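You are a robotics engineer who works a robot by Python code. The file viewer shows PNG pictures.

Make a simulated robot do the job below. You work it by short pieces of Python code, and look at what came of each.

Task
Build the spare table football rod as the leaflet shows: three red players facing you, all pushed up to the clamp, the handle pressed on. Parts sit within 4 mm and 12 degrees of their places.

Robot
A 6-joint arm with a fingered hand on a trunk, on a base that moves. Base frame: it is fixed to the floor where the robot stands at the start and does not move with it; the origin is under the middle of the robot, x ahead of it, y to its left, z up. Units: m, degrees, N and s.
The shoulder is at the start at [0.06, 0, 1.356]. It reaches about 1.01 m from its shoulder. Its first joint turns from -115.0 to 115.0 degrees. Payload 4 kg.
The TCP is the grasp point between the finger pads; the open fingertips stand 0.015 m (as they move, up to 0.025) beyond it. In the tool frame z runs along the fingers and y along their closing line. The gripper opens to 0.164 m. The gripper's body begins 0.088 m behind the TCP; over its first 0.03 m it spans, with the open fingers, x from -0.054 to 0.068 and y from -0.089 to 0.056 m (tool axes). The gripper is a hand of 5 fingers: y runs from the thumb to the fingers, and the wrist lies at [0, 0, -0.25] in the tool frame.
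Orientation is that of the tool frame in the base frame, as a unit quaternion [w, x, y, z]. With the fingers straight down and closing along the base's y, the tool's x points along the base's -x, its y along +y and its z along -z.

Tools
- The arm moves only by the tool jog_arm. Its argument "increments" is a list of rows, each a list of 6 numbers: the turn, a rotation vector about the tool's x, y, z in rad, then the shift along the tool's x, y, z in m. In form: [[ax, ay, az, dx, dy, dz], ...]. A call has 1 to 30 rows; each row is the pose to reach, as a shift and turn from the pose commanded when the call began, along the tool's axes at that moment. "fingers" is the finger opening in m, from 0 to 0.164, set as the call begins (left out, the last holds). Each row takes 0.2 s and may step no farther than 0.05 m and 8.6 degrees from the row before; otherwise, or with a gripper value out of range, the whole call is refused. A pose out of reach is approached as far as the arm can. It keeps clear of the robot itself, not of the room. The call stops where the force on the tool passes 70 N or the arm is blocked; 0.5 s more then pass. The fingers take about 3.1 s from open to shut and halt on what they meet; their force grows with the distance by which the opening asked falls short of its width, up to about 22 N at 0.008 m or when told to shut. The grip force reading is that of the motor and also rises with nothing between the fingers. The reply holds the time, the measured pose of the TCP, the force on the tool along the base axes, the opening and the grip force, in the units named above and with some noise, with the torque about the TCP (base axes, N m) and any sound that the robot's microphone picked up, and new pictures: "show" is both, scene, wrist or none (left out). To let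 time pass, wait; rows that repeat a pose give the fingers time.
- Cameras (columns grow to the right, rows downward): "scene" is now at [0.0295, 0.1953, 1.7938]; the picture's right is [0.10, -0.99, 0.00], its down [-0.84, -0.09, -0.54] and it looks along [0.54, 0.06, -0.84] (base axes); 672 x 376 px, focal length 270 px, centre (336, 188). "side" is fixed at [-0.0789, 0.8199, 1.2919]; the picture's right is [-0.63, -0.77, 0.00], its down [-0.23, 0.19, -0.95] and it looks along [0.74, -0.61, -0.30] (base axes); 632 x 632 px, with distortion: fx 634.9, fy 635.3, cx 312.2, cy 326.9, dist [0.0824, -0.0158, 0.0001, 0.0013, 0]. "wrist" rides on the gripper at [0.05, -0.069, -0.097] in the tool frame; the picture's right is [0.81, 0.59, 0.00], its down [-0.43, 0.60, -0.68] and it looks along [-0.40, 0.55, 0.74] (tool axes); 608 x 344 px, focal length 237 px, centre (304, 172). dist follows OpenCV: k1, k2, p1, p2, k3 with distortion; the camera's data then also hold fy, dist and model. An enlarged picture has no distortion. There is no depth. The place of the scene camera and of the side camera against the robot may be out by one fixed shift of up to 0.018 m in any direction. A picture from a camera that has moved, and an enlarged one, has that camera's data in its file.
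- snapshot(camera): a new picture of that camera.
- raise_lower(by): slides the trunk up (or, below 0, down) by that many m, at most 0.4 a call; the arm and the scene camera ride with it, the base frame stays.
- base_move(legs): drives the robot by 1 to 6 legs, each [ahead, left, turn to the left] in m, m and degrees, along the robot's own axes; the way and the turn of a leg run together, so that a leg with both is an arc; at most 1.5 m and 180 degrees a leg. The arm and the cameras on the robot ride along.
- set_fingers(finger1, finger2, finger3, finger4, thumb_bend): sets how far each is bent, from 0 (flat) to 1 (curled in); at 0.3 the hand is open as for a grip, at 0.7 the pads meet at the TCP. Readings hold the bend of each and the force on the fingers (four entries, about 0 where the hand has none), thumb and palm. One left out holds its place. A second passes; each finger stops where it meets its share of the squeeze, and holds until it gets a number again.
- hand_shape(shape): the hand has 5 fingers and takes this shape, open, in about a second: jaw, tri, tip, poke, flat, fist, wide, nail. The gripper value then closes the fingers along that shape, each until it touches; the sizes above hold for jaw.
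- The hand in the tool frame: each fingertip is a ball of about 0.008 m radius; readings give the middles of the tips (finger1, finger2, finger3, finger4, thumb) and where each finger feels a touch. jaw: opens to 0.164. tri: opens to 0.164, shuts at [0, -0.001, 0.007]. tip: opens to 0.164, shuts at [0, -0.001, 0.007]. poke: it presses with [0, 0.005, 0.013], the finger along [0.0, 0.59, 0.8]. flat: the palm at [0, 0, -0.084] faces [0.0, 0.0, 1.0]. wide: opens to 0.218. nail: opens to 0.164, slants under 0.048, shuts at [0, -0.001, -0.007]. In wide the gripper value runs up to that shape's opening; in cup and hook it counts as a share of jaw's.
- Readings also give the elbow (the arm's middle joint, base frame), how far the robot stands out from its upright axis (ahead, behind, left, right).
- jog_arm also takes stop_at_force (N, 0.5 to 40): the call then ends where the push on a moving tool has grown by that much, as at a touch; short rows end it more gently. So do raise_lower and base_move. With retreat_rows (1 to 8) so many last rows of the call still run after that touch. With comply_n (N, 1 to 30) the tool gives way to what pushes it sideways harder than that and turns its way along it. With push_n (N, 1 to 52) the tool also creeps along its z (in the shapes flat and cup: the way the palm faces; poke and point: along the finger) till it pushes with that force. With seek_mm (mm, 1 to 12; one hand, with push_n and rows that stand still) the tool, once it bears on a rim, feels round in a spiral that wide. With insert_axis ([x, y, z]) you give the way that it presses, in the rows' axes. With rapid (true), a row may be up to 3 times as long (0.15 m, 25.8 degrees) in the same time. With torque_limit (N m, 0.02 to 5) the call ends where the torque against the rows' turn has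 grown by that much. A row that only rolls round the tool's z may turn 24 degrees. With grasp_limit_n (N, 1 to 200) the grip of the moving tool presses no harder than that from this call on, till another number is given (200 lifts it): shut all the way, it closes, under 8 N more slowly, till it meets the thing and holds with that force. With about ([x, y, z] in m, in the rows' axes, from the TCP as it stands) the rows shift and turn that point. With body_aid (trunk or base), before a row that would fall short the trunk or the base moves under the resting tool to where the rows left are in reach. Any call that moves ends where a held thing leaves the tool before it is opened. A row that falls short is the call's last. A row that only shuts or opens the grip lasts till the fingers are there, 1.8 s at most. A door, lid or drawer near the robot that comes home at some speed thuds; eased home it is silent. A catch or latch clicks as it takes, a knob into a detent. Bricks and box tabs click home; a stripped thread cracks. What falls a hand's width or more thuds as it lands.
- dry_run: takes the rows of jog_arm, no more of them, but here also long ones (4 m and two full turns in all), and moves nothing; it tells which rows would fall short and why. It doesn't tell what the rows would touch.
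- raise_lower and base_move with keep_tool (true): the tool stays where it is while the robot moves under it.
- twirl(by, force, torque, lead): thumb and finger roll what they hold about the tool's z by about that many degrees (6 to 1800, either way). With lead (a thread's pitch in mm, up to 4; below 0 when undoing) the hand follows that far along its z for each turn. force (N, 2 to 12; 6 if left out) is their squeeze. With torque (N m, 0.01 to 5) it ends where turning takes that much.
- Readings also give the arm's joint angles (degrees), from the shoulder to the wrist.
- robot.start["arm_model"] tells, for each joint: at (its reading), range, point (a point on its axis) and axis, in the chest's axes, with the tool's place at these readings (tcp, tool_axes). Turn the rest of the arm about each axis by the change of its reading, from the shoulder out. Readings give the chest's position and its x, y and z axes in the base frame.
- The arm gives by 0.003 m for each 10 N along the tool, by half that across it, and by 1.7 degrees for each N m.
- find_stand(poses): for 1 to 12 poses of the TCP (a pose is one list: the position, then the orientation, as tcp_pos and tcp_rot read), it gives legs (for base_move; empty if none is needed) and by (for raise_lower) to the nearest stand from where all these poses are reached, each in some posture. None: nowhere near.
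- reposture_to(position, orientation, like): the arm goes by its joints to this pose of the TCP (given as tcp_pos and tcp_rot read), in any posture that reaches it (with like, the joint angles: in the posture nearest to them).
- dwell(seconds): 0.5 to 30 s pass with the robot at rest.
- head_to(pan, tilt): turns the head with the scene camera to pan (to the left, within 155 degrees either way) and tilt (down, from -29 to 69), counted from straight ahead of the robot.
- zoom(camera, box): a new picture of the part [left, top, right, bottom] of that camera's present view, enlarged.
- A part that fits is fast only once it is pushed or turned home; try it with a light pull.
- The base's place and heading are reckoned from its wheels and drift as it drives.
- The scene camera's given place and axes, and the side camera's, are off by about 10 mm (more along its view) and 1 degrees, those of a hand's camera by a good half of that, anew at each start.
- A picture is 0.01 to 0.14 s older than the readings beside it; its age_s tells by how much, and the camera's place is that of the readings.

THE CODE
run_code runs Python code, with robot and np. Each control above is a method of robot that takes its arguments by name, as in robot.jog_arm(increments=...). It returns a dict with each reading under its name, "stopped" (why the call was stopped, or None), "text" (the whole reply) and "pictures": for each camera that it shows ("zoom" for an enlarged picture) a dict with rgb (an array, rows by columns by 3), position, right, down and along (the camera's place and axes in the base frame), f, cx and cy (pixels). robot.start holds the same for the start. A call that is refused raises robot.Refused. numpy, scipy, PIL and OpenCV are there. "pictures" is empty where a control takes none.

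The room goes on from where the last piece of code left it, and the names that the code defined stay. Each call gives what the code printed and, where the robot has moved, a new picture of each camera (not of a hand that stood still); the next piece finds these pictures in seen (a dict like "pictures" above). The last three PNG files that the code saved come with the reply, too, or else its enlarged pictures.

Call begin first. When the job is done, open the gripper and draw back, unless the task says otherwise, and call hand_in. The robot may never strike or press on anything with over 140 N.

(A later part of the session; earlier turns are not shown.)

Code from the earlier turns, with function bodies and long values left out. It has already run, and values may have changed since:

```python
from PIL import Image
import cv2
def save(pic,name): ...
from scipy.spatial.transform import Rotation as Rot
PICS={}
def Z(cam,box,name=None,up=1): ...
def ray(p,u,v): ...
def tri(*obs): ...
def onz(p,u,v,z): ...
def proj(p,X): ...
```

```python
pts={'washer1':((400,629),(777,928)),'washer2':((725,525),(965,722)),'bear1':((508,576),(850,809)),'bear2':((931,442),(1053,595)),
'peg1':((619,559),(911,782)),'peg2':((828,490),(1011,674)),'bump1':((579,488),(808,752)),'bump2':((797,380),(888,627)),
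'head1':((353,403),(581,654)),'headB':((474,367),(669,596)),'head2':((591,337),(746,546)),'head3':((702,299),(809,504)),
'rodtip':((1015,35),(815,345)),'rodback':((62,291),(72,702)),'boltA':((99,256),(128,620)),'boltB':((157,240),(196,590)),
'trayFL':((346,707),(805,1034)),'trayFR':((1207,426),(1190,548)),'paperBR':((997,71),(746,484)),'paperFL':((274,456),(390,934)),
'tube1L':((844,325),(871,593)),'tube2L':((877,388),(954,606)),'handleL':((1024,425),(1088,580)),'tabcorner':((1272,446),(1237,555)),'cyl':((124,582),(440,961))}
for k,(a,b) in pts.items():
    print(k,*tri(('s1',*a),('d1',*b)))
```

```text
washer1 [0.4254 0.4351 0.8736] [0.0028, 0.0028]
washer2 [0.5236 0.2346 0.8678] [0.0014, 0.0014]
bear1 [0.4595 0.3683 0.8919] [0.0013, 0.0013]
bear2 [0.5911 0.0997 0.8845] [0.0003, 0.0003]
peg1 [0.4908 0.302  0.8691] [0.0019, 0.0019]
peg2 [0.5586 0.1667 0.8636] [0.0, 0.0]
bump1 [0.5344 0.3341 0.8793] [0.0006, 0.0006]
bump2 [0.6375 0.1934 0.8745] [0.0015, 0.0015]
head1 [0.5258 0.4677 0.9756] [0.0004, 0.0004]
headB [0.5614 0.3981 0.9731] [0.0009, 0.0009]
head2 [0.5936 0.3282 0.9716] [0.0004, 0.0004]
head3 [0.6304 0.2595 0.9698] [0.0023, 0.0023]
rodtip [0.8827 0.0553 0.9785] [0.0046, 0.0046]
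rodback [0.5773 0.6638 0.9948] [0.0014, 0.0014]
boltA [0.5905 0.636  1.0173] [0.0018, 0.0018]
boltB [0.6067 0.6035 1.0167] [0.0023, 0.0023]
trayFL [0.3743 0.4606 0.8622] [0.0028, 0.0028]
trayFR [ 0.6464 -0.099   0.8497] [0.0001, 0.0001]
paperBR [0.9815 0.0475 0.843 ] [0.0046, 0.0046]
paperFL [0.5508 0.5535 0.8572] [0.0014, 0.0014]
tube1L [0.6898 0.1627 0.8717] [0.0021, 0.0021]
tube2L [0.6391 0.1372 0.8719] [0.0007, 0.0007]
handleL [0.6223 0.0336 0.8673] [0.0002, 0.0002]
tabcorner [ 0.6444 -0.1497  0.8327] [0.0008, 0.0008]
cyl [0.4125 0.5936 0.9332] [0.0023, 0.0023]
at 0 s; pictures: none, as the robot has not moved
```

```python
import datetime
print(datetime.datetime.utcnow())
def show(r,keys=('time_s','stopped','tcp_pos','tcp_rot','ft_force','moment','finger_gap','grip_force','bend','finger forces','fingertips','joint angles')):
    print(' | '.join(f"{k}: {r.get(k)}" for k in keys))
ims=[]
r=robot.hand_shape(shape='tip'); print(r['text'])
ims.append(Z('side',[450,40,632,222])['rgb'])
r=robot.jog_arm(increments=[[0]*6]*2,fingers=0.03); show(r)
r=robot.dwell(seconds=1.5); show(r)
ims.append(Z('side',[450,40,632,222])['rgb'])
w1=robot.snapshot(camera='wrist')['pictures']['wrist']['rgb']
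r=robot.hand_shape(shape='tri'); show(r)
r=robot.jog_arm(increments=[[0]*6]*2,fingers=0.03); 
r=robot.dwell(seconds=1.5); show(r)
ims.append(Z('side',[450,40,632,222])['rgb'])
w2=robot.snapshot(camera='wrist')['pictures']['wrist']['rgb']
r=robot.hand_shape(shape='nail'); show(r)
r=robot.jog_arm(increments=[[0]*6]*2,fingers=0.03); 
r=robot.dwell(seconds=1.5); show(r)
ims.append(Z('side',[450,40,632,222])['rgb'])
w3=robot.snapshot(camera='wrist')['pictures']['wrist']['rgb']
r=robot.hand_shape(shape='jaw'); show(r)
r=robot.jog_arm(increments=[[0]*6]*2,fingers=0.03); 
r=robot.dwell(seconds=1.5); show(r)
ims.append(Z('side',[450,40,632,222])['rgb'])
w4=robot.snapshot(camera='wrist')['pictures']['wrist']['rgb']
ims.append(ims[-1]*0)
Image.fromarray(np.vstack([np.hstack(ims[:3]),np.hstack(ims[3:6])]).astype(np.uint8)).save('a.png')
Image.fromarray(np.vstack([np.hstack([w1,w2]),np.hstack([w3,w4])]).astype(np.uint8)).save('b.png')
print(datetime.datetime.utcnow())
```

```text
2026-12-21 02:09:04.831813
time_s: 0.9
tcp_pos: [0.491, -0.1307, 1.1904]
tcp_rot: [0.0, 0.0, 1.0, -0.001]
ft_force: [0.2, -0.6, -0.9]
moment: [-0.02, -0.02, 0.0]
finger_gap: 0.1641
grip_force: 0.0
shape: tip
bend: [0.08, 0.3, 0.3, 0.08, 0.21]
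finger forces: [0.0, 0.1, 0.0, 0.0, 0.0, 0.0]
fingertips: [[0.1102, -0.0355, -0.0092], [0.0527, 0.0732, 0.0071], [-0.0529, 0.0729, 0.0071], [-0.11, -0.0355, -0.0091], [-0.0001, -0.0901, 0.0072]]
joint angles: [17.0, 14.4, 0.0, 118.4, -0.1, 47.2, -107.0]
elbow: [0.1798, -0.0356, 1.6857]
trunk travel left (down, up): [-0.884, 0.106]
robot x, y, heading: [-0.001, -0.0019, -0.0]
stands out: [0.613, 0.308, 0.308, 0.308]
chest position: [0.002, 0.0005, 1.3553]
chest axes: [[1.0, 0.0, -0.0011], [0.0, 1.0, -0.0004], [0.0011, 0.0004, 1.0]]
head pan, tilt: [5.9, 57.0]
time_s: 4.8 | stopped: None | tcp_pos: [0.487, -0.1326, 1.1918] | tcp_rot: [0.0, 0.0, 1.0, 0.0] | ft_force: [0.3, -0.9, 0.5] | moment: [0.02, 0.03, 0.0] | finger_gap: 0.0307 | grip_force: 0.0 | bend: [0.0, 0.63, 0.63, 0.0, 0.63] | finger forces: [0.0, 0.0, 0.0, 0.1, 0.1, 0.0] | fingertips: [[0.1129, -0.036, -0.0109], [0.0132, 0.0186, 0.0069], [-0.013, 0.0189, 0.0071], [-0.1121, -0.0356, -0.0098], [-0.0001, -0.0235, 0.0061]] | joint angles: [17.1, 14.2, 0.0, 118.6, -0.1, 47.2, -107.1]
time_s: 6.3 | stopped: None | tcp_pos: [0.487, -0.1326, 1.1917] | tcp_rot: [0.0, 0.0, 1.0, -0.001] | ft_force: [0.0, 0.0, 0.1] | moment: [-0.03, -0.03, 0.02] | finger_gap: 0.0301 | grip_force: 0.1 | bend: [0.0, 0.63, 0.63, 0.0, 0.63] | finger forces: [0.0, 0.1, 0.0, 0.0, 0.1, 0.0] | fingertips: [[0.1129, -0.036, -0.0109], [0.0132, 0.0186, 0.0069], [-0.013, 0.0189, 0.0071], [-0.1121, -0.0356, -0.0098], [-0.0001, -0.0235, 0.0061]] | joint angles: [17.1, 14.3, 0.0, 118.6, -0.1, 47.2, -107.1]
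time_s: 7.2 | stopped: None | tcp_pos: [0.487, -0.1326, 1.1918] | tcp_rot: [0.0, 0.0, 1.0, -0.001] | ft_force: [0.0, 0.7, 0.1] | moment: [0.02, 0.0, -0.01] | finger_gap: 0.1568 | grip_force: 0.1 | bend: [0.0, 0.31, 0.31, 0.0, 0.32] | finger forces: [0.0, 0.0, 0.0, 0.1, 0.0, 0.0] | fingertips: [[0.1129, -0.036, -0.0109], [0.0504, 0.0711, 0.0078], [-0.0517, 0.0701, 0.0075], [-0.1121, -0.0356, -0.0098], [-0.0003, -0.0887, 0.0079]] | joint angles: [17.1, 14.3, 0.0, 118.6, -0.1, 47.2, -107.1]
time_s: 12.1 | stopped: None | tcp_pos: [0.487, -0.1326, 1.1917] | tcp_rot: [0.0, 0.0, 1.0, -0.001] | ft_force: [0.4, 0.8, -1.1] | moment: [-0.01, -0.01, -0.05] | finger_gap: 0.0302 | grip_force: 0.0 | bend: [0.0, 0.63, 0.63, 0.0, 0.63] | finger forces: [0.0, 0.0, 0.0, 0.0, 0.1, 0.0] | fingertips: [[0.1132, -0.0373, -0.0108], [0.0142, 0.0192, 0.007], [-0.0136, 0.0193, 0.0067], [-0.1107, -0.0358, -0.0084], [0.0003, -0.0232, 0.0074]] | joint angles: [17.1, 14.3, 0.0, 118.6, -0.1, 47.2, -107.1]
time_s: 12.9 | stopped: None | tcp_pos: [0.487, -0.1326, 1.1918] | tcp_rot: [0.0, 0.0, 1.0, -0.001] | ft_force: [0.4, -0.3, -0.2] | moment: [-0.03, -0.01, -0.02] | finger_gap: 0.1551 | grip_force: 0.1 | bend: [0.0, 0.31, 0.31, 0.0, 0.32] | finger forces: [0.0, 0.0, 0.0, 0.0, 0.1, 0.1] | fingertips: [[0.1132, -0.0373, -0.0108], [0.0524, 0.0715, 0.0079], [-0.0518, 0.0713, 0.0075], [-0.1107, -0.0358, -0.0084], [-0.0007, -0.0882, 0.0066]] | joint angles: [17.1, 14.3, 0.0, 118.6, -0.1, 47.2, -107.1]
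time_s: 17.8 | stopped: None | tcp_pos: [0.487, -0.1326, 1.1917] | tcp_rot: [0.0, 0.0, 1.0, -0.001] | ft_force: [-0.3, 0.0, 0.3] | moment: [0.01, -0.01, 0.04] | finger_gap: 0.0303 | grip_force: 0.1 | bend: [0.0, 0.68, 0.68, 0.0, 0.57] | finger forces: [0.0, 0.0, 0.0, 0.0, 0.0, 0.0] | fingertips: [[0.112, -0.0353, -0.0103], [0.0124, 0.0185, -0.0081], [-0.0132, 0.0187, -0.0078], [-0.113, -0.0367, -0.011], [0.0, -0.0228, -0.0073]] | joint angles: [17.1, 14.3, 0.0, 118.6, -0.1, 47.2, -107.1]
time_s: 18.6 | stopped: None | tcp_pos: [0.487, -0.1326, 1.1917] | tcp_rot: [0.0, 0.0, 1.0, 0.0] | ft_force: [-0.5, -0.2, -0.7] | moment: [-0.03, -0.01, -0.02] | finger_gap: 0.1582 | grip_force: 0.0 | bend: [0.29, 0.32, 0.32, 0.3, 0.32] | finger forces: [0.0, 0.0, 0.1, 0.1, 0.0, 0.0] | fingertips: [[0.0866, -0.028, 0.0071], [0.0502, 0.0695, 0.0081], [-0.0504, 0.0706, 0.0082], [-0.0857, -0.0282, 0.006], [0.0, -0.0881, 0.0072]] | joint angles: [17.1, 14.3, 0.0, 118.6, -0.1, 47.2, -107.1]
time_s: 23.6 | stopped: None | tcp_pos: [0.487, -0.1326, 1.1917] | tcp_rot: [0.0, 0.0, 1.0, -0.001] | ft_force: [0.4, 0.7, -0.5] | moment: [0.0, 0.0, -0.01] | finger_gap: 0.0305 | grip_force: 0.0 | bend: [0.63, 0.63, 0.63, 0.63, 0.62] | finger forces: [0.0, 0.1, 0.0, 0.0, 0.1, 0.0] | fingertips: [[0.0217, -0.007, 0.0063], [0.0144, 0.0184, 0.0072], [-0.0132, 0.0177, 0.0066], [-0.0221, -0.0072, 0.0056], [0.0005, -0.0225, 0.0053]] | joint angles: [17.1, 14.3, 0.0, 118.6, -0.1, 47.2, -107.1]
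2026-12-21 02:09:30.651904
at 24 s; pictures: scene, wrist, side, a.png, b.png
```

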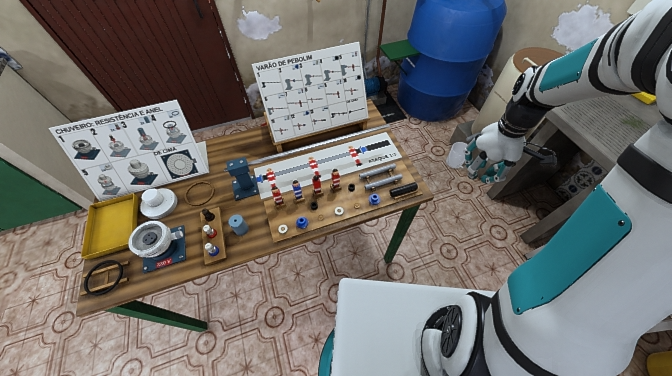

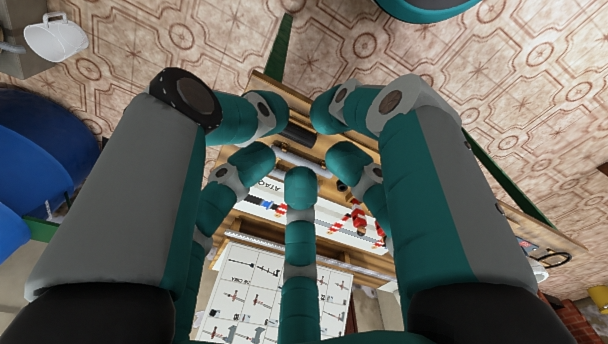

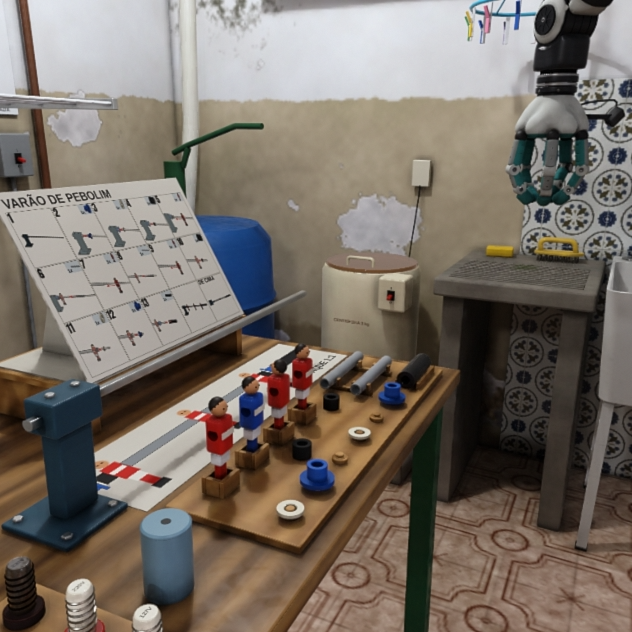

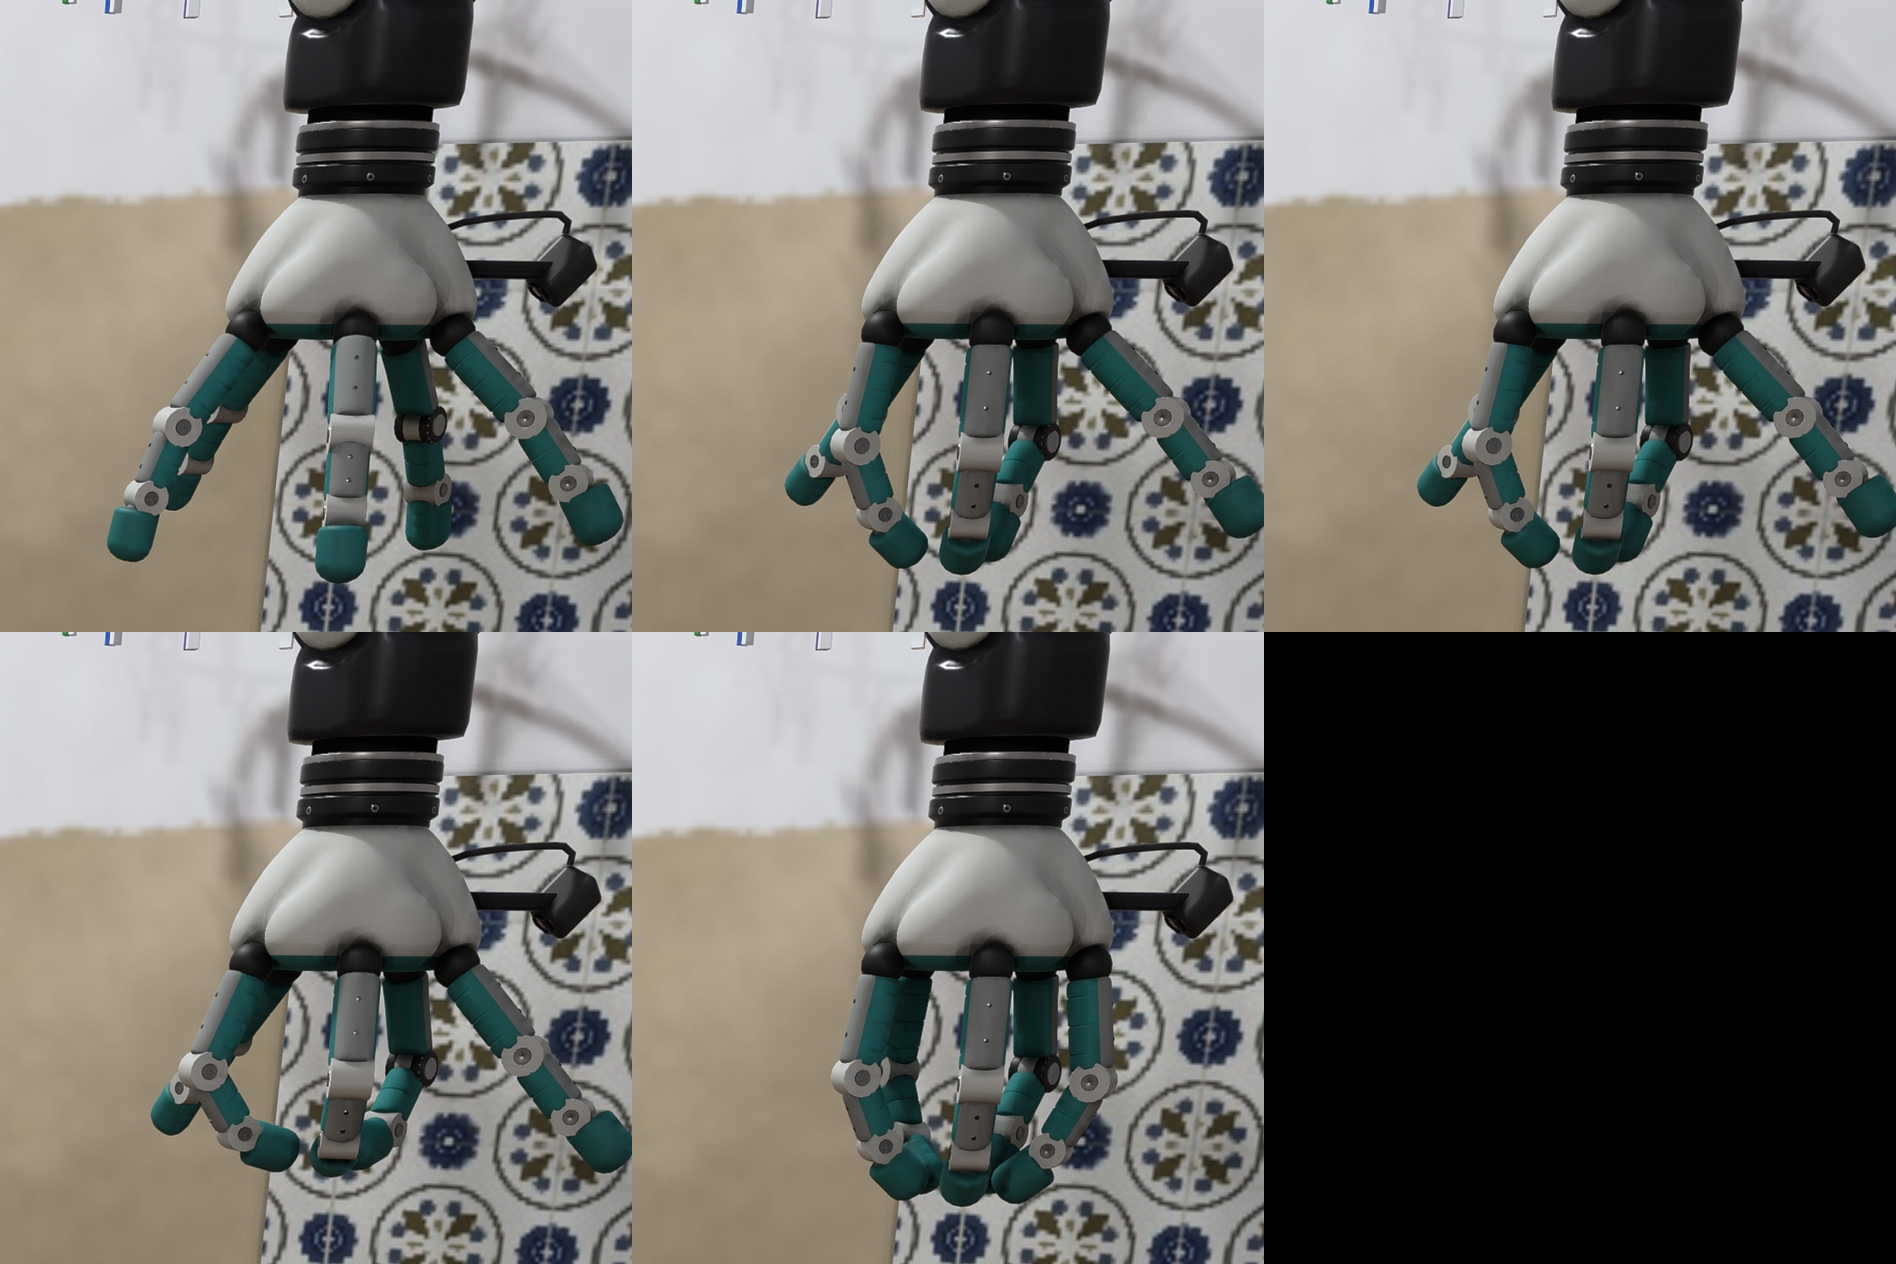

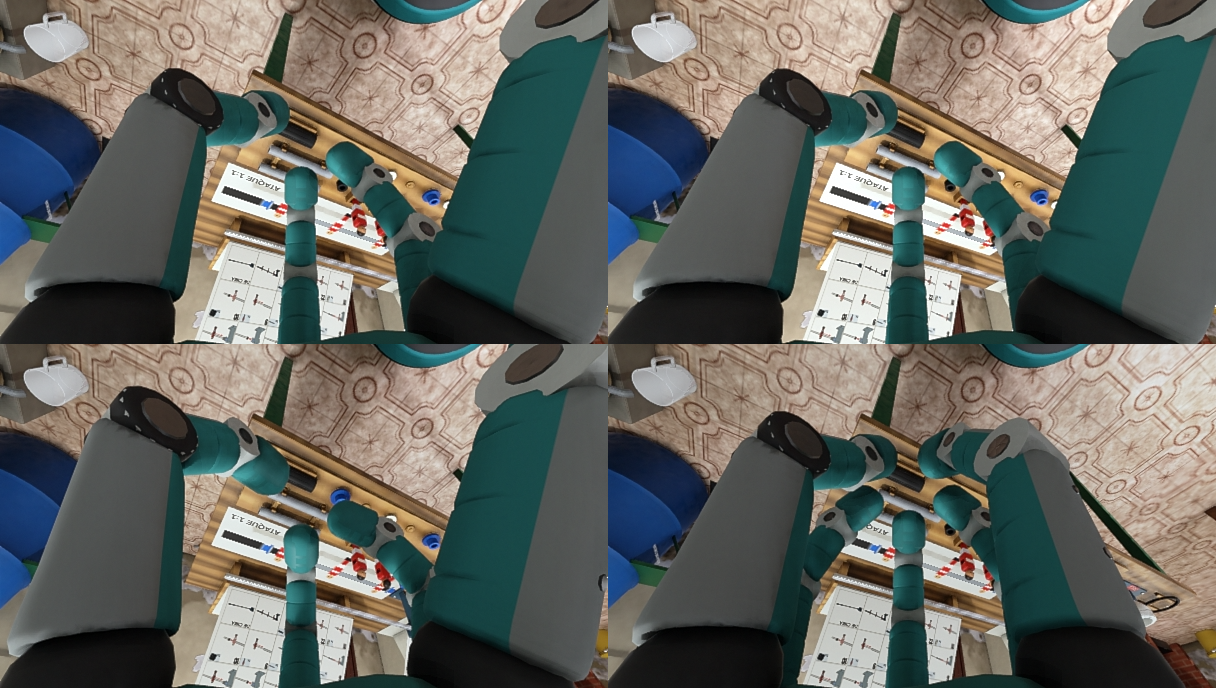

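```python
HP={}
ims=[]
for pan,tilt in [(-30,55),(-75,55),(-125,55),(60,60)]:
    r=robot.head_to(pan=pan,tilt=tilt); HP[pan]=r['pictures']['scene']; ims.append(HP[pan]['rgb'])
    print(r['head pan, tilt'],HP[pan]['position'],HP[pan]['along'])
Image.fromarray(np.vstack([np.hstack(ims[:2]),np.hstack(ims[2:])]).astype(np.uint8)).save('a.png')
```

```text
[-30.1, 55.1] [0.0208 0.1406 1.7969] [ 0.4948 -0.2871 -0.8202]
[-75.1, 55.1] [-0.0346  0.0982  1.797 ] [ 0.1466 -0.5538 -0.8197]
[-125.1, 55.1] [-0.1104  0.1117  1.7971] [-0.3301 -0.469  -0.8192]
[60.1, 60.0] [-0.0165  0.2584  1.7894] [ 0.2489  0.4334 -0.8662]
at 31 s; pictures: scene, wrist, side, a.png
```

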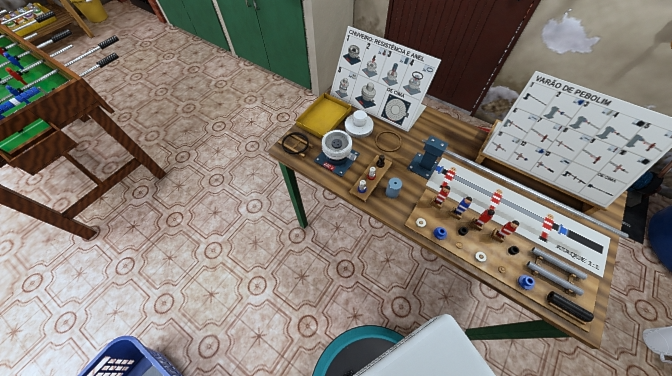

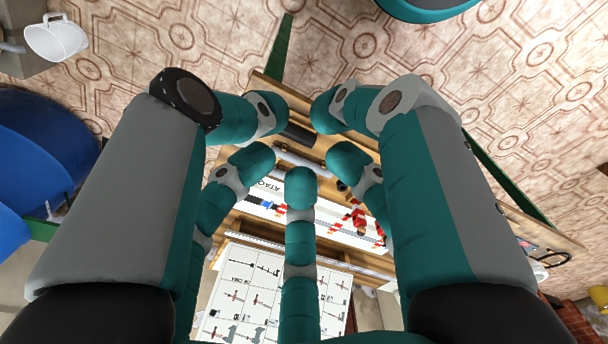

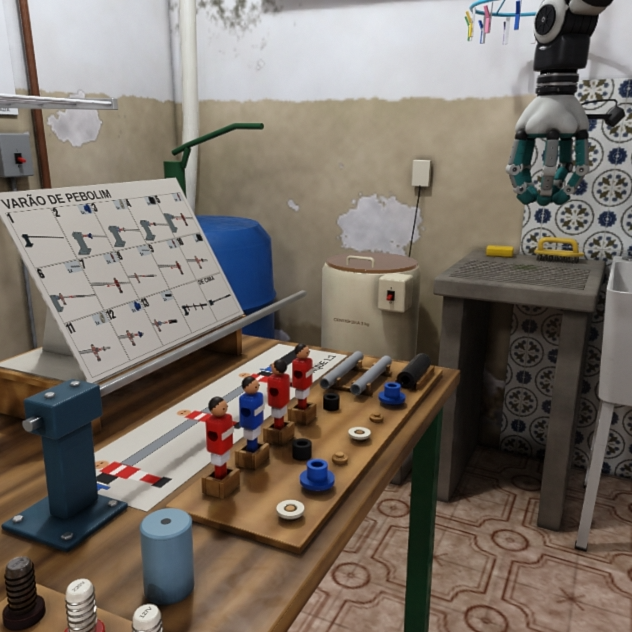

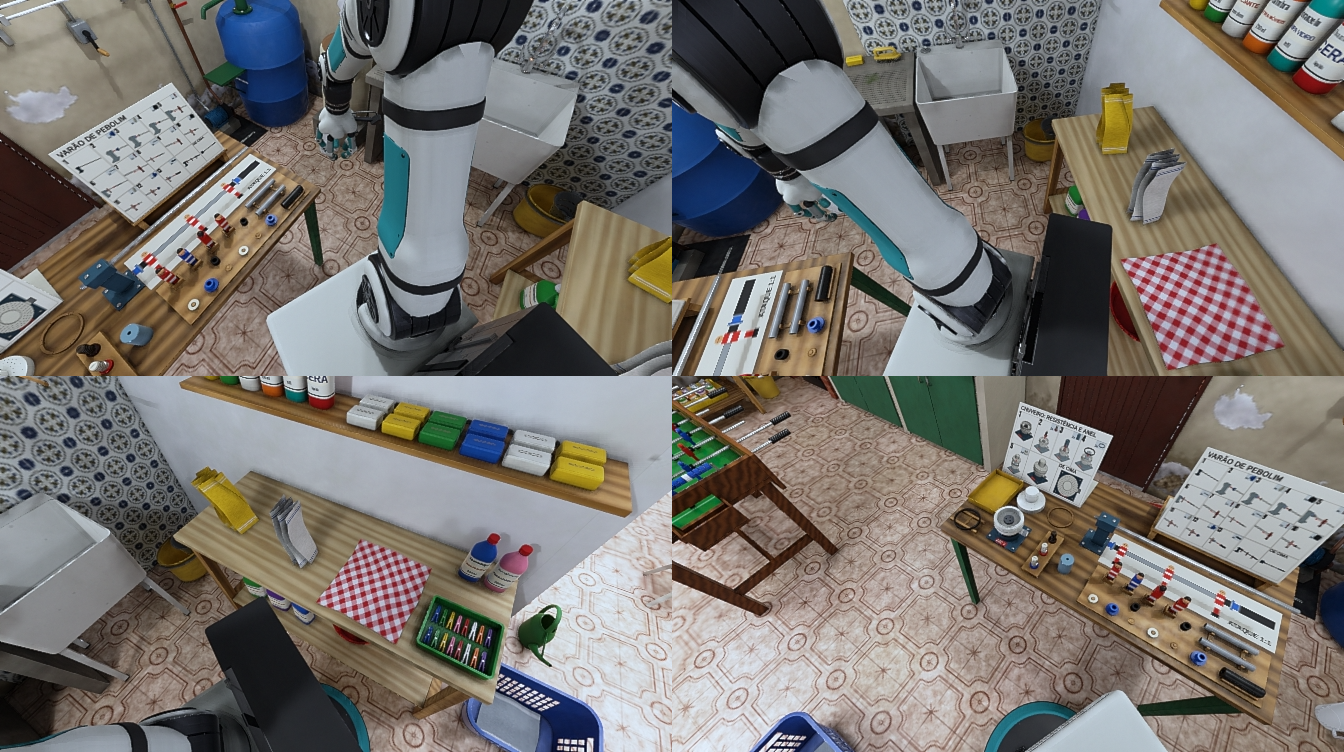

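```python
TH=np.radians(26.4)
def Rz(a): return np.array([[np.cos(a),-np.sin(a),0],[np.sin(a),np.cos(a),0],[0,0,1]])
def topview(p,z,xr,yr,res,TH=TH):
    xs=np.arange(xr[1],xr[0],-res); ys=np.arange(yr[1],yr[0],-res)
    X,Y=np.meshgrid(xs,ys,indexing='ij')
    P=np.stack([X,Y,np.full_like(X,z)],-1)@Rz(TH).T-p['position']
    zz=P@p['along']; zz=np.where(zz>0.01,zz,np.nan)
    u=p['cx']+p['f']*(P@p['right'])/zz; v=p['cy']+p['f']*(P@p['down'])/zz
    im=cv2.remap(np.asarray(p['rgb']).astype(np.uint8),np.nan_to_num(u-0.5,nan=-9).astype(np.float32),np.nan_to_num(v-0.5,nan=-9).astype(np.float32),cv2.INTER_LINEAR)
    return im
def grid(im,xr,yr,res,step):
    im=im.copy()
    for x in np.arange(np.ceil(xr[0]/step)*step,xr[1],step):
        r=int((xr[1]-x)/res); cv2.line(im,(0,r),(im.shape[1],r),(255,255,0),1); cv2.putText(im,f'{x:.2f}',(2,r-2),0,0.45,(255,255,255),1)
    for y in np.arange(np.ceil(yr[0]/step)*step,yr[1],step):
        c=int((yr[1]-y)/res); cv2.line(im,(c,0),(c,im.shape[0]),(255,255,0),1); cv2.putText(im,f'{y:.2f}',(c+2,12),0,0.45,(255,255,255),1)
    return im
xr=(-1.2,1.8);yr=(-2.2,0.6)
ims=[grid(topview(p,0,xr,yr,0.005),xr,yr,0.005,0.5) for p in (robot.start['pictures']['scene'],HP[-30],HP[-75])]
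Image.fromarray(np.hstack(ims)).save('a.png')
def tt(P): return Rz(-TH)@P
for nm,p,u,v,z in [('tubleg',HP[-30],481,224,0),('tubleg2',HP[-75],1010-672,172,0),('sinkleg',HP[-75],945-672,183,0),('sinkleg2',HP[-30],372,160,0),('tableleg',HP[-30],319,266,0),('benchleg',HP[-125],418,716-376,0),('bench corner',HP[-75],1052-672,120,0.85),('bench corner2',HP[-125],494,703-376,0.85),('tubcorner',HP[-75],1018-672,92,0.85),('tubcorner',HP[-75],917-672,103,0.85),('sinkcorner',HP[-75],913-672,107,0.85)]:
    print(nm,tt(onz(p,u,v,z)))
```

```text
tubleg [-0.3068 -1.2533  0.    ]
tubleg2 [-0.2889 -1.286   0.    ]
sinkleg [ 0.2594 -1.2792  0.    ]
sinkleg2 [ 0.6749 -1.3526  0.    ]
tableleg [ 0.5128 -0.329   0.    ]
benchleg [-0.4324  0.4869  0.    ]
bench corner [-0.4306 -0.9228  0.85  ]
bench corner2 [-0.4001  0.5261  0.85  ]
tubcorner [-0.3091 -1.1889  0.85  ]
tubcorner [ 0.2566 -1.2027  0.85  ]
sinkcorner [ 0.2782 -1.1724  0.85  ]
at 31 s; pictures: a.png
```

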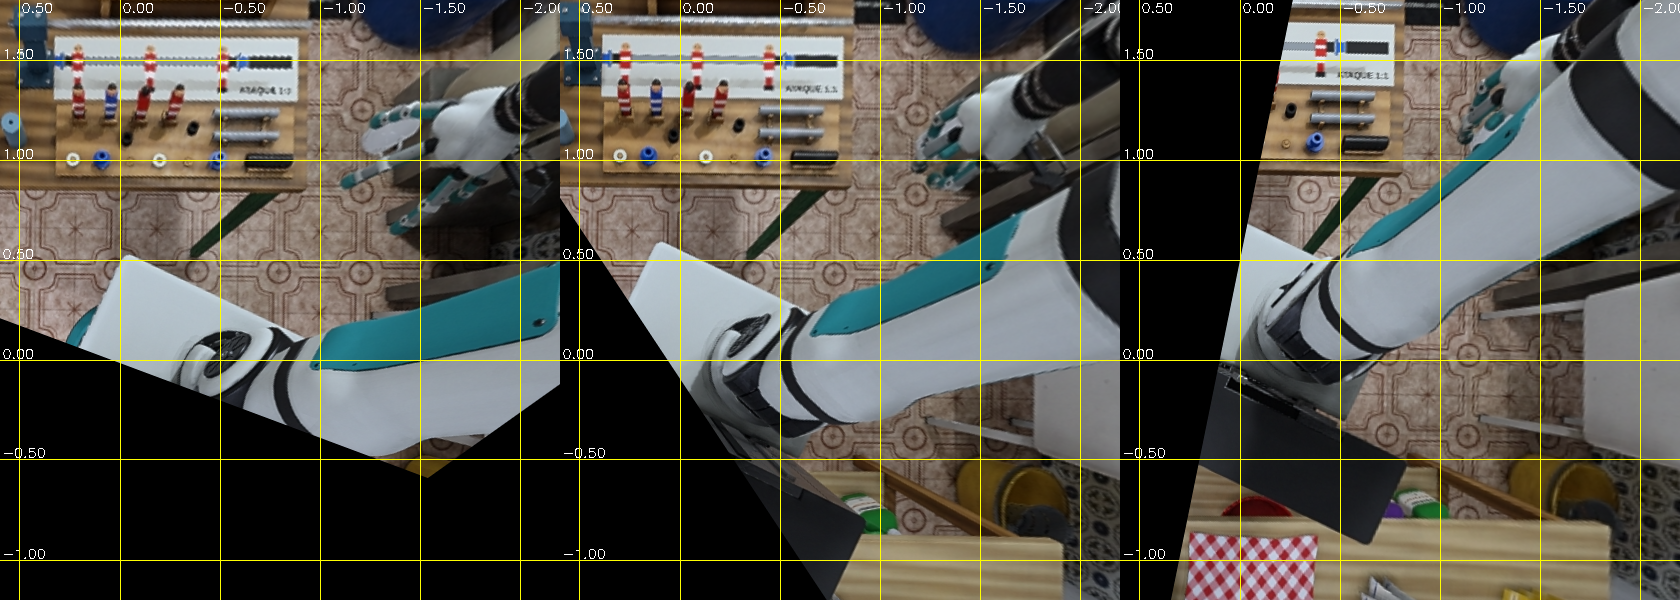

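```python
r=robot.head_to(pan=-12,tilt=52)
r=robot.base_move(legs=[[0,0,26.4]])
print(r['text'])
r=robot.base_move(legs=[[0.16,-0.11,0]])
print(r['text'])
r=robot.hand_shape(shape='jaw')
```

```text
time_s: 35.0
tcp_pos: [0.4975, 0.0953, 1.1908]
tcp_rot: [-0.001, -0.225, 0.974, -0.001]
ft_force: [-0.9, -0.6, 1.2]
moment: [0.0, 0.05, -0.01]
finger_gap: 0.0305
grip_force: 0.1
shape: jaw
bend: [0.63, 0.63, 0.63, 0.63, 0.62]
finger forces: [0.0, 0.0, 0.0, 0.0, 0.1, 0.0]
fingertips: [[0.0217, -0.007, 0.0063], [0.0144, 0.0184, 0.0072], [-0.0132, 0.0177, 0.0066], [-0.0221, -0.0072, 0.0056], [0.0005, -0.0225, 0.0053]]
joint angles: [17.1, 14.2, 0.0, 118.6, -0.1, 47.2, -107.1]
elbow: [0.1741, 0.0461, 1.6849]
trunk travel left (down, up): [-0.884, 0.106]
robot x, y, heading: [-0.0002, 0.0029, 26.1]
stands out: [0.554, 0.336, 0.311, 0.312]
chest position: [0.0017, 0.0009, 1.3553]
chest axes: [[0.8987, 0.4385, -0.0011], [-0.4385, 0.8987, -0.0003], [0.0009, 0.0008, 1.0]]
head pan, tilt: [-12.0, 51.9]
time_s: 37.1
tcp_pos: [0.6904, 0.0691, 1.1914]
tcp_rot: [-0.001, -0.225, 0.974, 0.0]
ft_force: [-0.7, 0.3, -0.2]
moment: [-0.02, 0.01, 0.01]
finger_gap: 0.0305
grip_force: 0.0
shape: jaw
bend: [0.63, 0.63, 0.63, 0.63, 0.62]
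finger forces: [0.1, 0.0, 0.0, 0.0, 0.0, 0.0]
fingertips: [[0.0217, -0.007, 0.0063], [0.0144, 0.0184, 0.0072], [-0.0132, 0.0177, 0.0066], [-0.0221, -0.0072, 0.0056], [0.0005, -0.0225, 0.0053]]
joint angles: [17.4, 13.3, 0.0, 119.6, 0.0, 47.0, -107.4]
elbow: [0.3638, 0.0147, 1.6903]
trunk travel left (down, up): [-0.884, 0.106]
robot x, y, heading: [0.1921, -0.0267, 26.2]
stands out: [0.554, 0.333, 0.308, 0.308]
chest position: [0.1998, -0.0245, 1.3558]
chest axes: [[0.8984, 0.4392, -0.0053], [-0.4392, 0.8984, -0.0001], [0.0047, 0.0024, 1.0]]
head pan, tilt: [-12.0, 51.9]
at 38 s; pictures: scene, wrist, side
```

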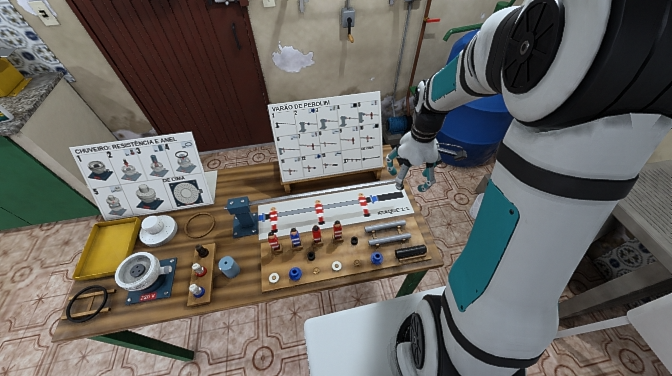

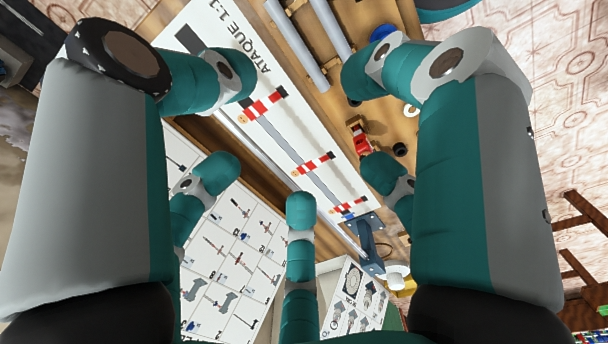

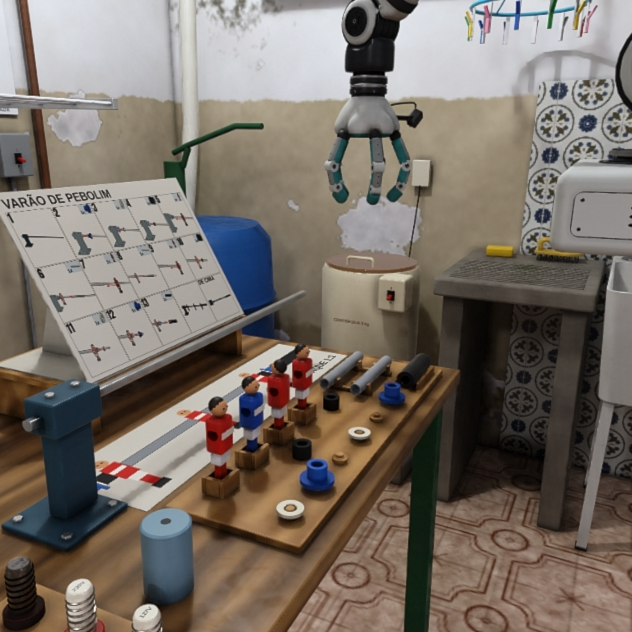

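```python
from scipy.optimize import least_squares
FR={'R':Rz(-TH),'t':np.zeros(3)}   # table = R@base+t
def b2t(p): return FR['R']@np.asarray(p,float)+FR['t']
def t2b(p): return FR['R'].T@(np.asarray(p,float)-FR['t'])
def q2R(q): return Rot.from_quat([q[1],q[2],q[3],q[0]]).as_matrix()
def R2q(R): 
    q=Rot.from_matrix(R).as_quat(); return [float(q[3]),float(q[0]),float(q[1]),float(q[2])]
def Rx(a): return Rot.from_rotvec([np.radians(a),0,0]).as_matrix()
def Ry(a): return Rot.from_rotvec([0,np.radians(a),0]).as_matrix()
def RZ(a): return Rot.from_rotvec([0,0,np.radians(a)]).as_matrix()
ST={'r':r}
def pose(r=None):
    r=r or ST['r']; return b2t(r['tcp_pos']),FR['R']@q2R(r['tcp_rot'])
def force(r=None):
    r=r or ST['r']; return FR['R']@np.array(r['ft_force'])
def rep(r=None,tips=False):
    r=r or ST['r']; p,R=pose(r)
    s=f"t={r['time_s']} p={p} z={R[:,2].round(3)} y={R[:,1].round(3)} F={force(r).round(1)} M={(FR['R']@np.array(r['moment'])).round(2)} gap={r['finger_gap']} grip={r['grip_force']} q={r['joint angles']}"
    if r['stopped']: s+=f"\n  STOPPED: {r['stopped']}"
    if tips: s+=f"\n  bend={r['bend']} ff={r['finger forces']} tips={r['fingertips']}"
    known=('time_s','tcp_pos','tcp_rot','ft_force','moment','finger_gap','grip_force','shape','bend','finger forces','fingertips','joint angles','elbow','trunk travel','robot x, y','stands out','chest ','head pan')
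    ex=[l for l in r['text'].split('\n') if not l.startswith(known)]
    if ex: s+='\n  '+' / '.join(ex)
    print(s)
def call(name,**k):
    r=getattr(robot,name)(**k)
    if 'tcp_pos' in r: ST['r']=r
    return r
def rows_to(p0,R0,way,step=0.04,astep=7.0,ease=True):
    rows=[];pa,Ra=p0,R0
    for pb,Rb in way:
        pb=np.asarray(pb,float); rv=Rot.from_matrix(Ra.T@Rb).as_rotvec()
        n=max(1,int(np.ceil(max(np.linalg.norm(pb-pa)/step,np.degrees(np.linalg.norm(rv))/astep))))
        for i in range(1,n+1):
            s=i/n; p=pa+(pb-pa)*s; R=Ra@Rot.from_rotvec(rv*s).as_matrix()
            rows.append((p,R))
        pa,Ra=pb,Rb
    return rows
def inc(p0,R0,rows): return [[float(x) for x in np.r_[Rot.from_matrix(R0.T@R).as_rotvec(),R0.T@(p-p0)]] for p,R in rows]
def go(p=None,R=None,step=0.035,astep=7.0,fine=0,hold=0,quiet=False,**k):
    p0,R0=pose(); p=p0 if p is None else np.asarray(p,float); R=R0 if R is None else R
    rows=rows_to(p0,R0,[(p,R)],step,astep)+[(p,R)]*hold
    while rows:
        p0,R0=pose(); ch=rows[:28]; rows=rows[28:]
        r=call('jog_arm',increments=inc(p0,R0,ch),**k); k.pop('fingers',None)
        if r['stopped']: break
    for i in range(fine):
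        if r['stopped']: break
        p0,R0=pose()
        if np.linalg.norm(p-p0)<0.0003 and np.degrees(Rot.from_matrix(R0.T@R).magnitude())<0.2: break
        r=call('jog_arm',increments=inc(p0,R0,rows_to(p0,R0,[(p,R)],step,astep)+[(p,R)]))
    if not quiet or r['stopped']: rep()
    return r
def dry(way):
    p0,R0=pose(); r=robot.dry_run(increments=inc(p0,R0,[(np.asarray(p,float),R) for p,R in way])); print(r['text'])
# own kinematics
AM=robot.start['arm_model']
def fk(q):
    T=np.eye(4)
    for i in range(7):
        if i==2: continue
        a=np.array(AM['axis'][i]);a/=np.linalg.norm(a);R=Rot.from_rotvec(a*np.radians(q[i]-AM['at'][i])).as_matrix();pt=np.array(AM['point'][i])
        M=np.eye(4);M[:3,:3]=R;M[:3,3]=pt-R@pt;T=T@M
    return T[:3,:3]@np.array(AM['tcp'])+T[:3,3],T[:3,:3]@np.array(AM['tool_axes']).T
IDX=[0,1,3,4,5,6]
def ik(p,R,chest=None,head=None,q0=None):
    r=ST['r']
    if chest is None: chest=b2t(r['chest position'])
    Rc=FR['R']@np.array(r['chest axes']).T if head is None else RZ(head)
    pc=Rc.T@(np.asarray(p)-chest);Rt=Rc.T@R
    q0=np.array(r['joint angles'] if q0 is None else q0,float)
    def f(x):
        q=np.zeros(7);q[IDX]=x;a,b=fk(q);return np.r_[a-pc,0.3*Rot.from_matrix(b.T@Rt).as_rotvec()]
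    s=least_squares(f,q0[IDX],x_scale=50);q=np.zeros(7);q[IDX]=s.x
    ok=all(AM['range'][i][0]<=q[i]<=AM['range'][i][1] for i in IDX) and np.linalg.norm(s.fun)<1e-3
    return q.round(1),ok,round(float(np.linalg.norm(s.fun)),4)
DOWN=np.array([[-1.,0,0],[0,1,0],[0,0,-1]])
def down(yaw): return RZ(yaw)@DOWN     # yaw -90: tool y ahead (thumb toward me)
def Z(cam,box,name=None,up=1,keep=True):
    r=robot.zoom(camera=cam,box=[float(b) for b in box]); return store(r['pictures']['zoom'],cam,name,up)
def store(p,cam,name=None,up=1):
    p=dict(p)
    im=Image.fromarray(np.asarray(p['rgb']).astype(np.uint8))
    if up!=1:
        w,h=im.width,im.height
        im=im.resize((int(w*up),int(h*up)),Image.LANCZOS)
        p['f']*=up; p['cx']*=up; p['cy']*=up
    p['rgb']=np.array(im); p['cam']=cam
    p['position']=b2t(p['position'])
    for k in ('right','down','along'): p[k]=FR['R']@np.array(p[k])
    p['tcp']=pose(); p['q']=ST['r']['joint angles']
    if name:
        im.save(name+'.png'); PICS[name]=p
    return p
r=call('dwell',seconds=1); rep(tips=True)
print(b2t(r['chest position']))
for yaw in (-90,90,0,180):
  for p in [(0.576,0.2,0.87),(0.576,-0.3,0.87),(0.814,-0.42,0.985),(0.814,0.2,0.985)]:
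    print(yaw,p,ik(p,down(yaw)))
```

```text
t=40.4 p=[ 0.649  -0.2448  1.1914] z=[-0.002  0.    -1.   ] y=[0.007 1.    0.   ] F=[-0.2  0.2  1.1] M=[-0.02  0.01 -0.02] gap=0.1637 grip=0.1 q=[17.4, 13.3, 0.0, 119.6, 0.0, 47.0, -107.4]
  bend=[0.3, 0.3, 0.3, 0.3, 0.3] ff=[0.0, 0.0, 0.0, 0.0, 0.0, 0.0] tips=[[0.0859, -0.0271, 0.0074], [0.0535, 0.0734, 0.0065], [-0.0523, 0.0727, 0.0063], [-0.0864, -0.0283, 0.0069], [0.0002, -0.0896, 0.0058]]
  mean force: [-0.19, 0.15, -0.19]
[ 0.168  -0.1105  1.3558]
-90 (0.576, 0.2, 0.87) (array([-41.9,  59.6,   0. , 105. ,  -0.6,  15.2,  42.2]), np.True_, 0.0)
-90 (0.576, -0.3, 0.87) (array([ 28. ,  56.3,   0. , 117.4,   1. ,   6.1, -29.3]), np.True_, 0.0)
-90 (0.814, -0.42, 0.985) (array([ 27.4,  64.2,   0. ,  67.1,   0.1,  48.6, -27.8]), np.True_, 0.0)
-90 (0.814, 0.2, 0.985) (array([-28.2,  64.4,   0. ,  66.7,  -0.2,  48.8,  28. ]), np.True_, 0.0)
90 (0.576, 0.2, 0.87) (array([ -42. ,   59.6,    0. ,  105. ,   -0.6,   15.2, -137.8]), np.True_, 0.0)
90 (0.576, -0.3, 0.87) (array([  27.9,   56.3,    0. ,  117.4,    1. ,    6. , -209.3]), False, 0.0)
90 (0.814, -0.42, 0.985) (array([  27.3,   64.1,    0. ,   67.1,    0.1,   48.5, -207.8]), False, 0.0)
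90 (0.814, 0.2, 0.985) (array([ -28.3,   64.4,    0. ,   66.7,   -0.2,   48.8, -152. ]), np.True_, 0.0)
0 (0.576, 0.2, 0.87) (array([-42. ,  59.6,   0. , 105. ,  -0.6,  15.2, -47.8]), np.True_, 0.0)
0 (0.576, -0.3, 0.87) (array([  27.9,   56.3,    0. ,  117.4,    1. ,    6.1, -119.3]), np.True_, 0.0)
0 (0.814, -0.42, 0.985) (array([  27.3,   64.2,    0. ,   67.1,    0.1,   48.5, -117.8]), np.True_, 0.0)
0 (0.814, 0.2, 0.985) (array([-28.2,  64.4,   0. ,  66.7,  -0.2,  48.8, -62. ]), np.True_, 0.0)
180 (0.576, 0.2, 0.87) (array([-42. ,  59.6,   0. , 105. , 179.4, -15.2, -47.8]), False, 0.0)
180 (0.576, -0.3, 0.87) (array([ 28. ,  56.3,   0. , 117.4,   1. ,   6. ,  60.7]), np.True_, 0.0)
180 (0.814, -0.42, 0.985) (array([27.4, 64.1,  0. , 67.1,  0.1, 48.5, 62.2]), np.True_, 0.0)
180 (0.814, 0.2, 0.985) (array([-28.2,  64.3,   0. ,  66.7,  -0.2,  48.7, 118. ]), np.True_, 0.0)
at 40 s; pictures: scene, wrist, side
```

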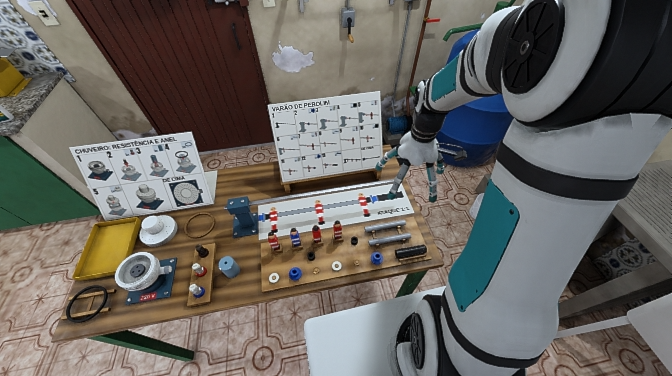

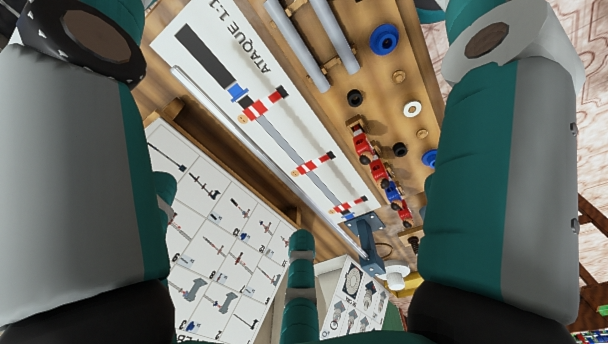

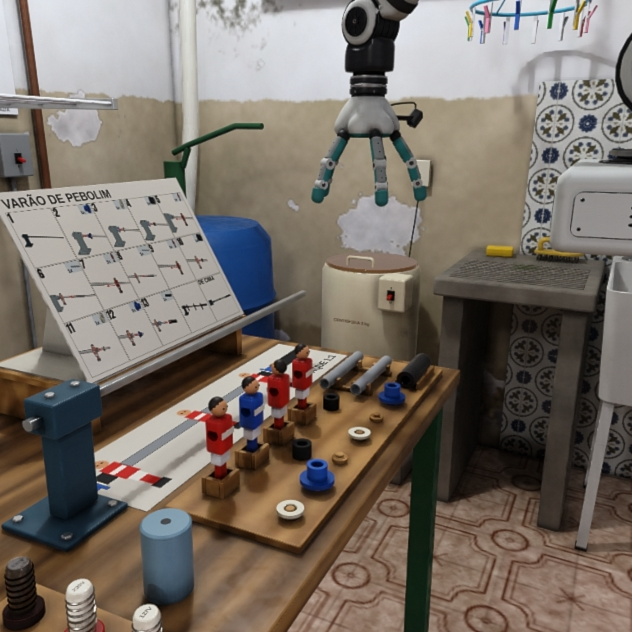

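```python
call('hand_shape',shape='wide')
CAL=[]
def wviews(tag):
    call('dwell',seconds=0.5)
    for box in ([152,0,456,172],[152,150,456,322]):
        p=Z('wrist',box); p['tag']=tag; CAL.append(p)
views=[((0.64,-0.25,1.10),down(0)),((0.64,-0.10,1.10),down(0)),((0.62,-0.15,1.10),down(-45)),((0.62,-0.25,1.10),down(-90)),((0.62,-0.05,1.10),down(-90)),
((0.62,0.12,1.10),down(-90)),((0.62,0.12,1.10),down(-135)),((0.66,0.10,1.10),down(-180)),((0.66,-0.1,1.10),down(-180)),((0.72,-0.15,1.11),down(-225))]
for i,(p,R) in enumerate(views):
    r=go(p,R,step=0.045,astep=8)
    if r['stopped']: break
    wviews(i)
    CAL[-1]['scene']=Z('scene',[230,90,500,300]); CAL[-1]['side']=store(robot.snapshot(camera='side')['pictures']['side'],'side')
def mosaic(ims,n,name,s=1):
    ims=[np.asarray(i['rgb'] if isinstance(i,dict) else i).astype(np.uint8) for i in ims]
    h=max(i.shape[0] for i in ims);w=max(i.shape[1] for i in ims)
    ims=[np.pad(i,((0,h-i.shape[0]),(0,w-i.shape[1]),(0,0))) for i in ims]
    while len(ims)%n: ims.append(ims[0]*0)
    im=Image.fromarray(np.vstack([np.hstack(ims[i:i+n]) for i in range(0,len(ims),n)]))
    if s!=1: im=im.resize((int(im.width*s),int(im.height*s)),Image.LANCZOS)
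    im.save(name+'.png')
mosaic(CAL,4,'a',0.7)
```

```text
t=42.4 p=[ 0.6407 -0.2505  1.0987] z=[ 0.002 -0.    -1.   ] y=[-0.003  1.    -0.   ] F=[0.9 0.  0. ] M=[ 0.    0.01 -0.02] gap=0.2169 grip=0.1 q=[18.4, 23.3, 0.0, 122.5, 0.2, 33.8, -109.1]
  joints allow a turn about the tool's z of: [280.0, -60.0]
t=44.2 p=[ 0.6405 -0.1003  1.1015] z=[ 0.003 -0.003 -1.   ] y=[-0.002  1.    -0.003] F=[-0.6  0.1  0.9] M=[-0.01 -0.02 -0.01] gap=0.2169 grip=0.1 q=[-1.9, 20.6, 0.0, 126.7, -0.3, 32.3, -88.4]
  joints allow a turn about the tool's z of: [260.0, -80.0]
t=46.4 p=[ 0.6193 -0.1504  1.0982] z=[-0.002  0.001 -1.   ] y=[ 0.712  0.702 -0.   ] F=[ 0.  -0.4 -0.8] M=[0.04 0.04 0.  ] gap=0.2169 grip=0.1 q=[5.5, 18.8, 0.0, 130.0, 0.2, 31.1, -50.6]
  joints allow a turn about the tool's z of: [220.0, -120.0]
t=48.6 p=[ 0.6202 -0.2499  1.1008] z=[ 0.001  0.003 -1.   ] y=[1.    0.    0.001] F=[-0.4 -0.6  0.4] M=[-0.02 -0.    0.02] gap=0.2169 grip=0.1 q=[19.3, 21.0, 0.0, 126.0, 0.6, 32.8, -20.1]
  joints allow a turn about the tool's z of: [190.0, -150.0]
t=50.6 p=[ 0.621  -0.0492  1.0997] z=[-0.003  0.001 -1.   ] y=[ 1.     0.003 -0.003] F=[ 0.9  0.8 -0.1] M=[0.   0.   0.01] gap=0.2169 grip=0.1 q=[-9.1, 19.1, 0.0, 129.4, 0.1, 31.3, 8.5]
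  joints allow a turn about the tool's z of: [160.0, -180.0]
t=52.4 p=[0.6195 0.1194 1.0984] z=[-0.002 -0.004 -1.   ] y=[ 1.    -0.009 -0.002] F=[ 0.1 -0.4  0.2] M=[-0.02 -0.01 -0.02] gap=0.2169 grip=0.1 q=[-30.7, 25.3, 0.0, 119.0, -0.4, 35.5, 31.1]
  joints allow a turn about the tool's z of: [140.0, -200.0]
t=54.4 p=[0.6218 0.1197 1.1025] z=[-0.002 -0.    -1.   ] y=[ 0.71  -0.705 -0.001] F=[ 0.4  0.7 -1.3] M=[ 0.02  0.   -0.02] gap=0.2169 grip=0.2 q=[-30.6, 25.2, 0.0, 118.8, -0.2, 35.8, 75.2]
  joints allow a turn about the tool's z of: [90.0, -240.0]
t=56.4 p=[0.6594 0.0981 1.0996] z=[ 0.004 -0.001 -1.   ] y=[-0.003 -1.     0.001] F=[-0.1  0.2  0.7] M=[-0.04 -0.   -0.03] gap=0.2169 grip=0.0 q=[-26.2, 28.1, 0.0, 114.3, -0.3, 37.2, 116.4]
  joints allow a turn about the tool's z of: [50.0, -290.0]
t=58.4 p=[ 0.6598 -0.1001  1.0991] z=[ 0.003  0.005 -1.   ] y=[-0.009 -1.    -0.005] F=[ 0.  -1.1  0.2] M=[ 0.   -0.02 -0.01] gap=0.2169 grip=0.0 q=[-1.5, 23.0, 0.0, 123.2, 0.8, 33.4, 90.9]
  joints allow a turn about the tool's z of: [80.0, -260.0]
t=60.5 p=[ 0.7218 -0.1494  1.109 ] z=[-0.002 -0.003 -1.   ] y=[-0.708 -0.707  0.004] F=[-0.   0.1  0.7] M=[-0.01 -0.   -0.01] gap=0.2169 grip=0.1 q=[4.2, 28.9, 0.0, 111.1, -0.2, 40.0, 130.7]
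  joints allow a turn about the tool's z of: [40.0, -300.0]
at 61 s; pictures: scene, wrist, side, a.png
```

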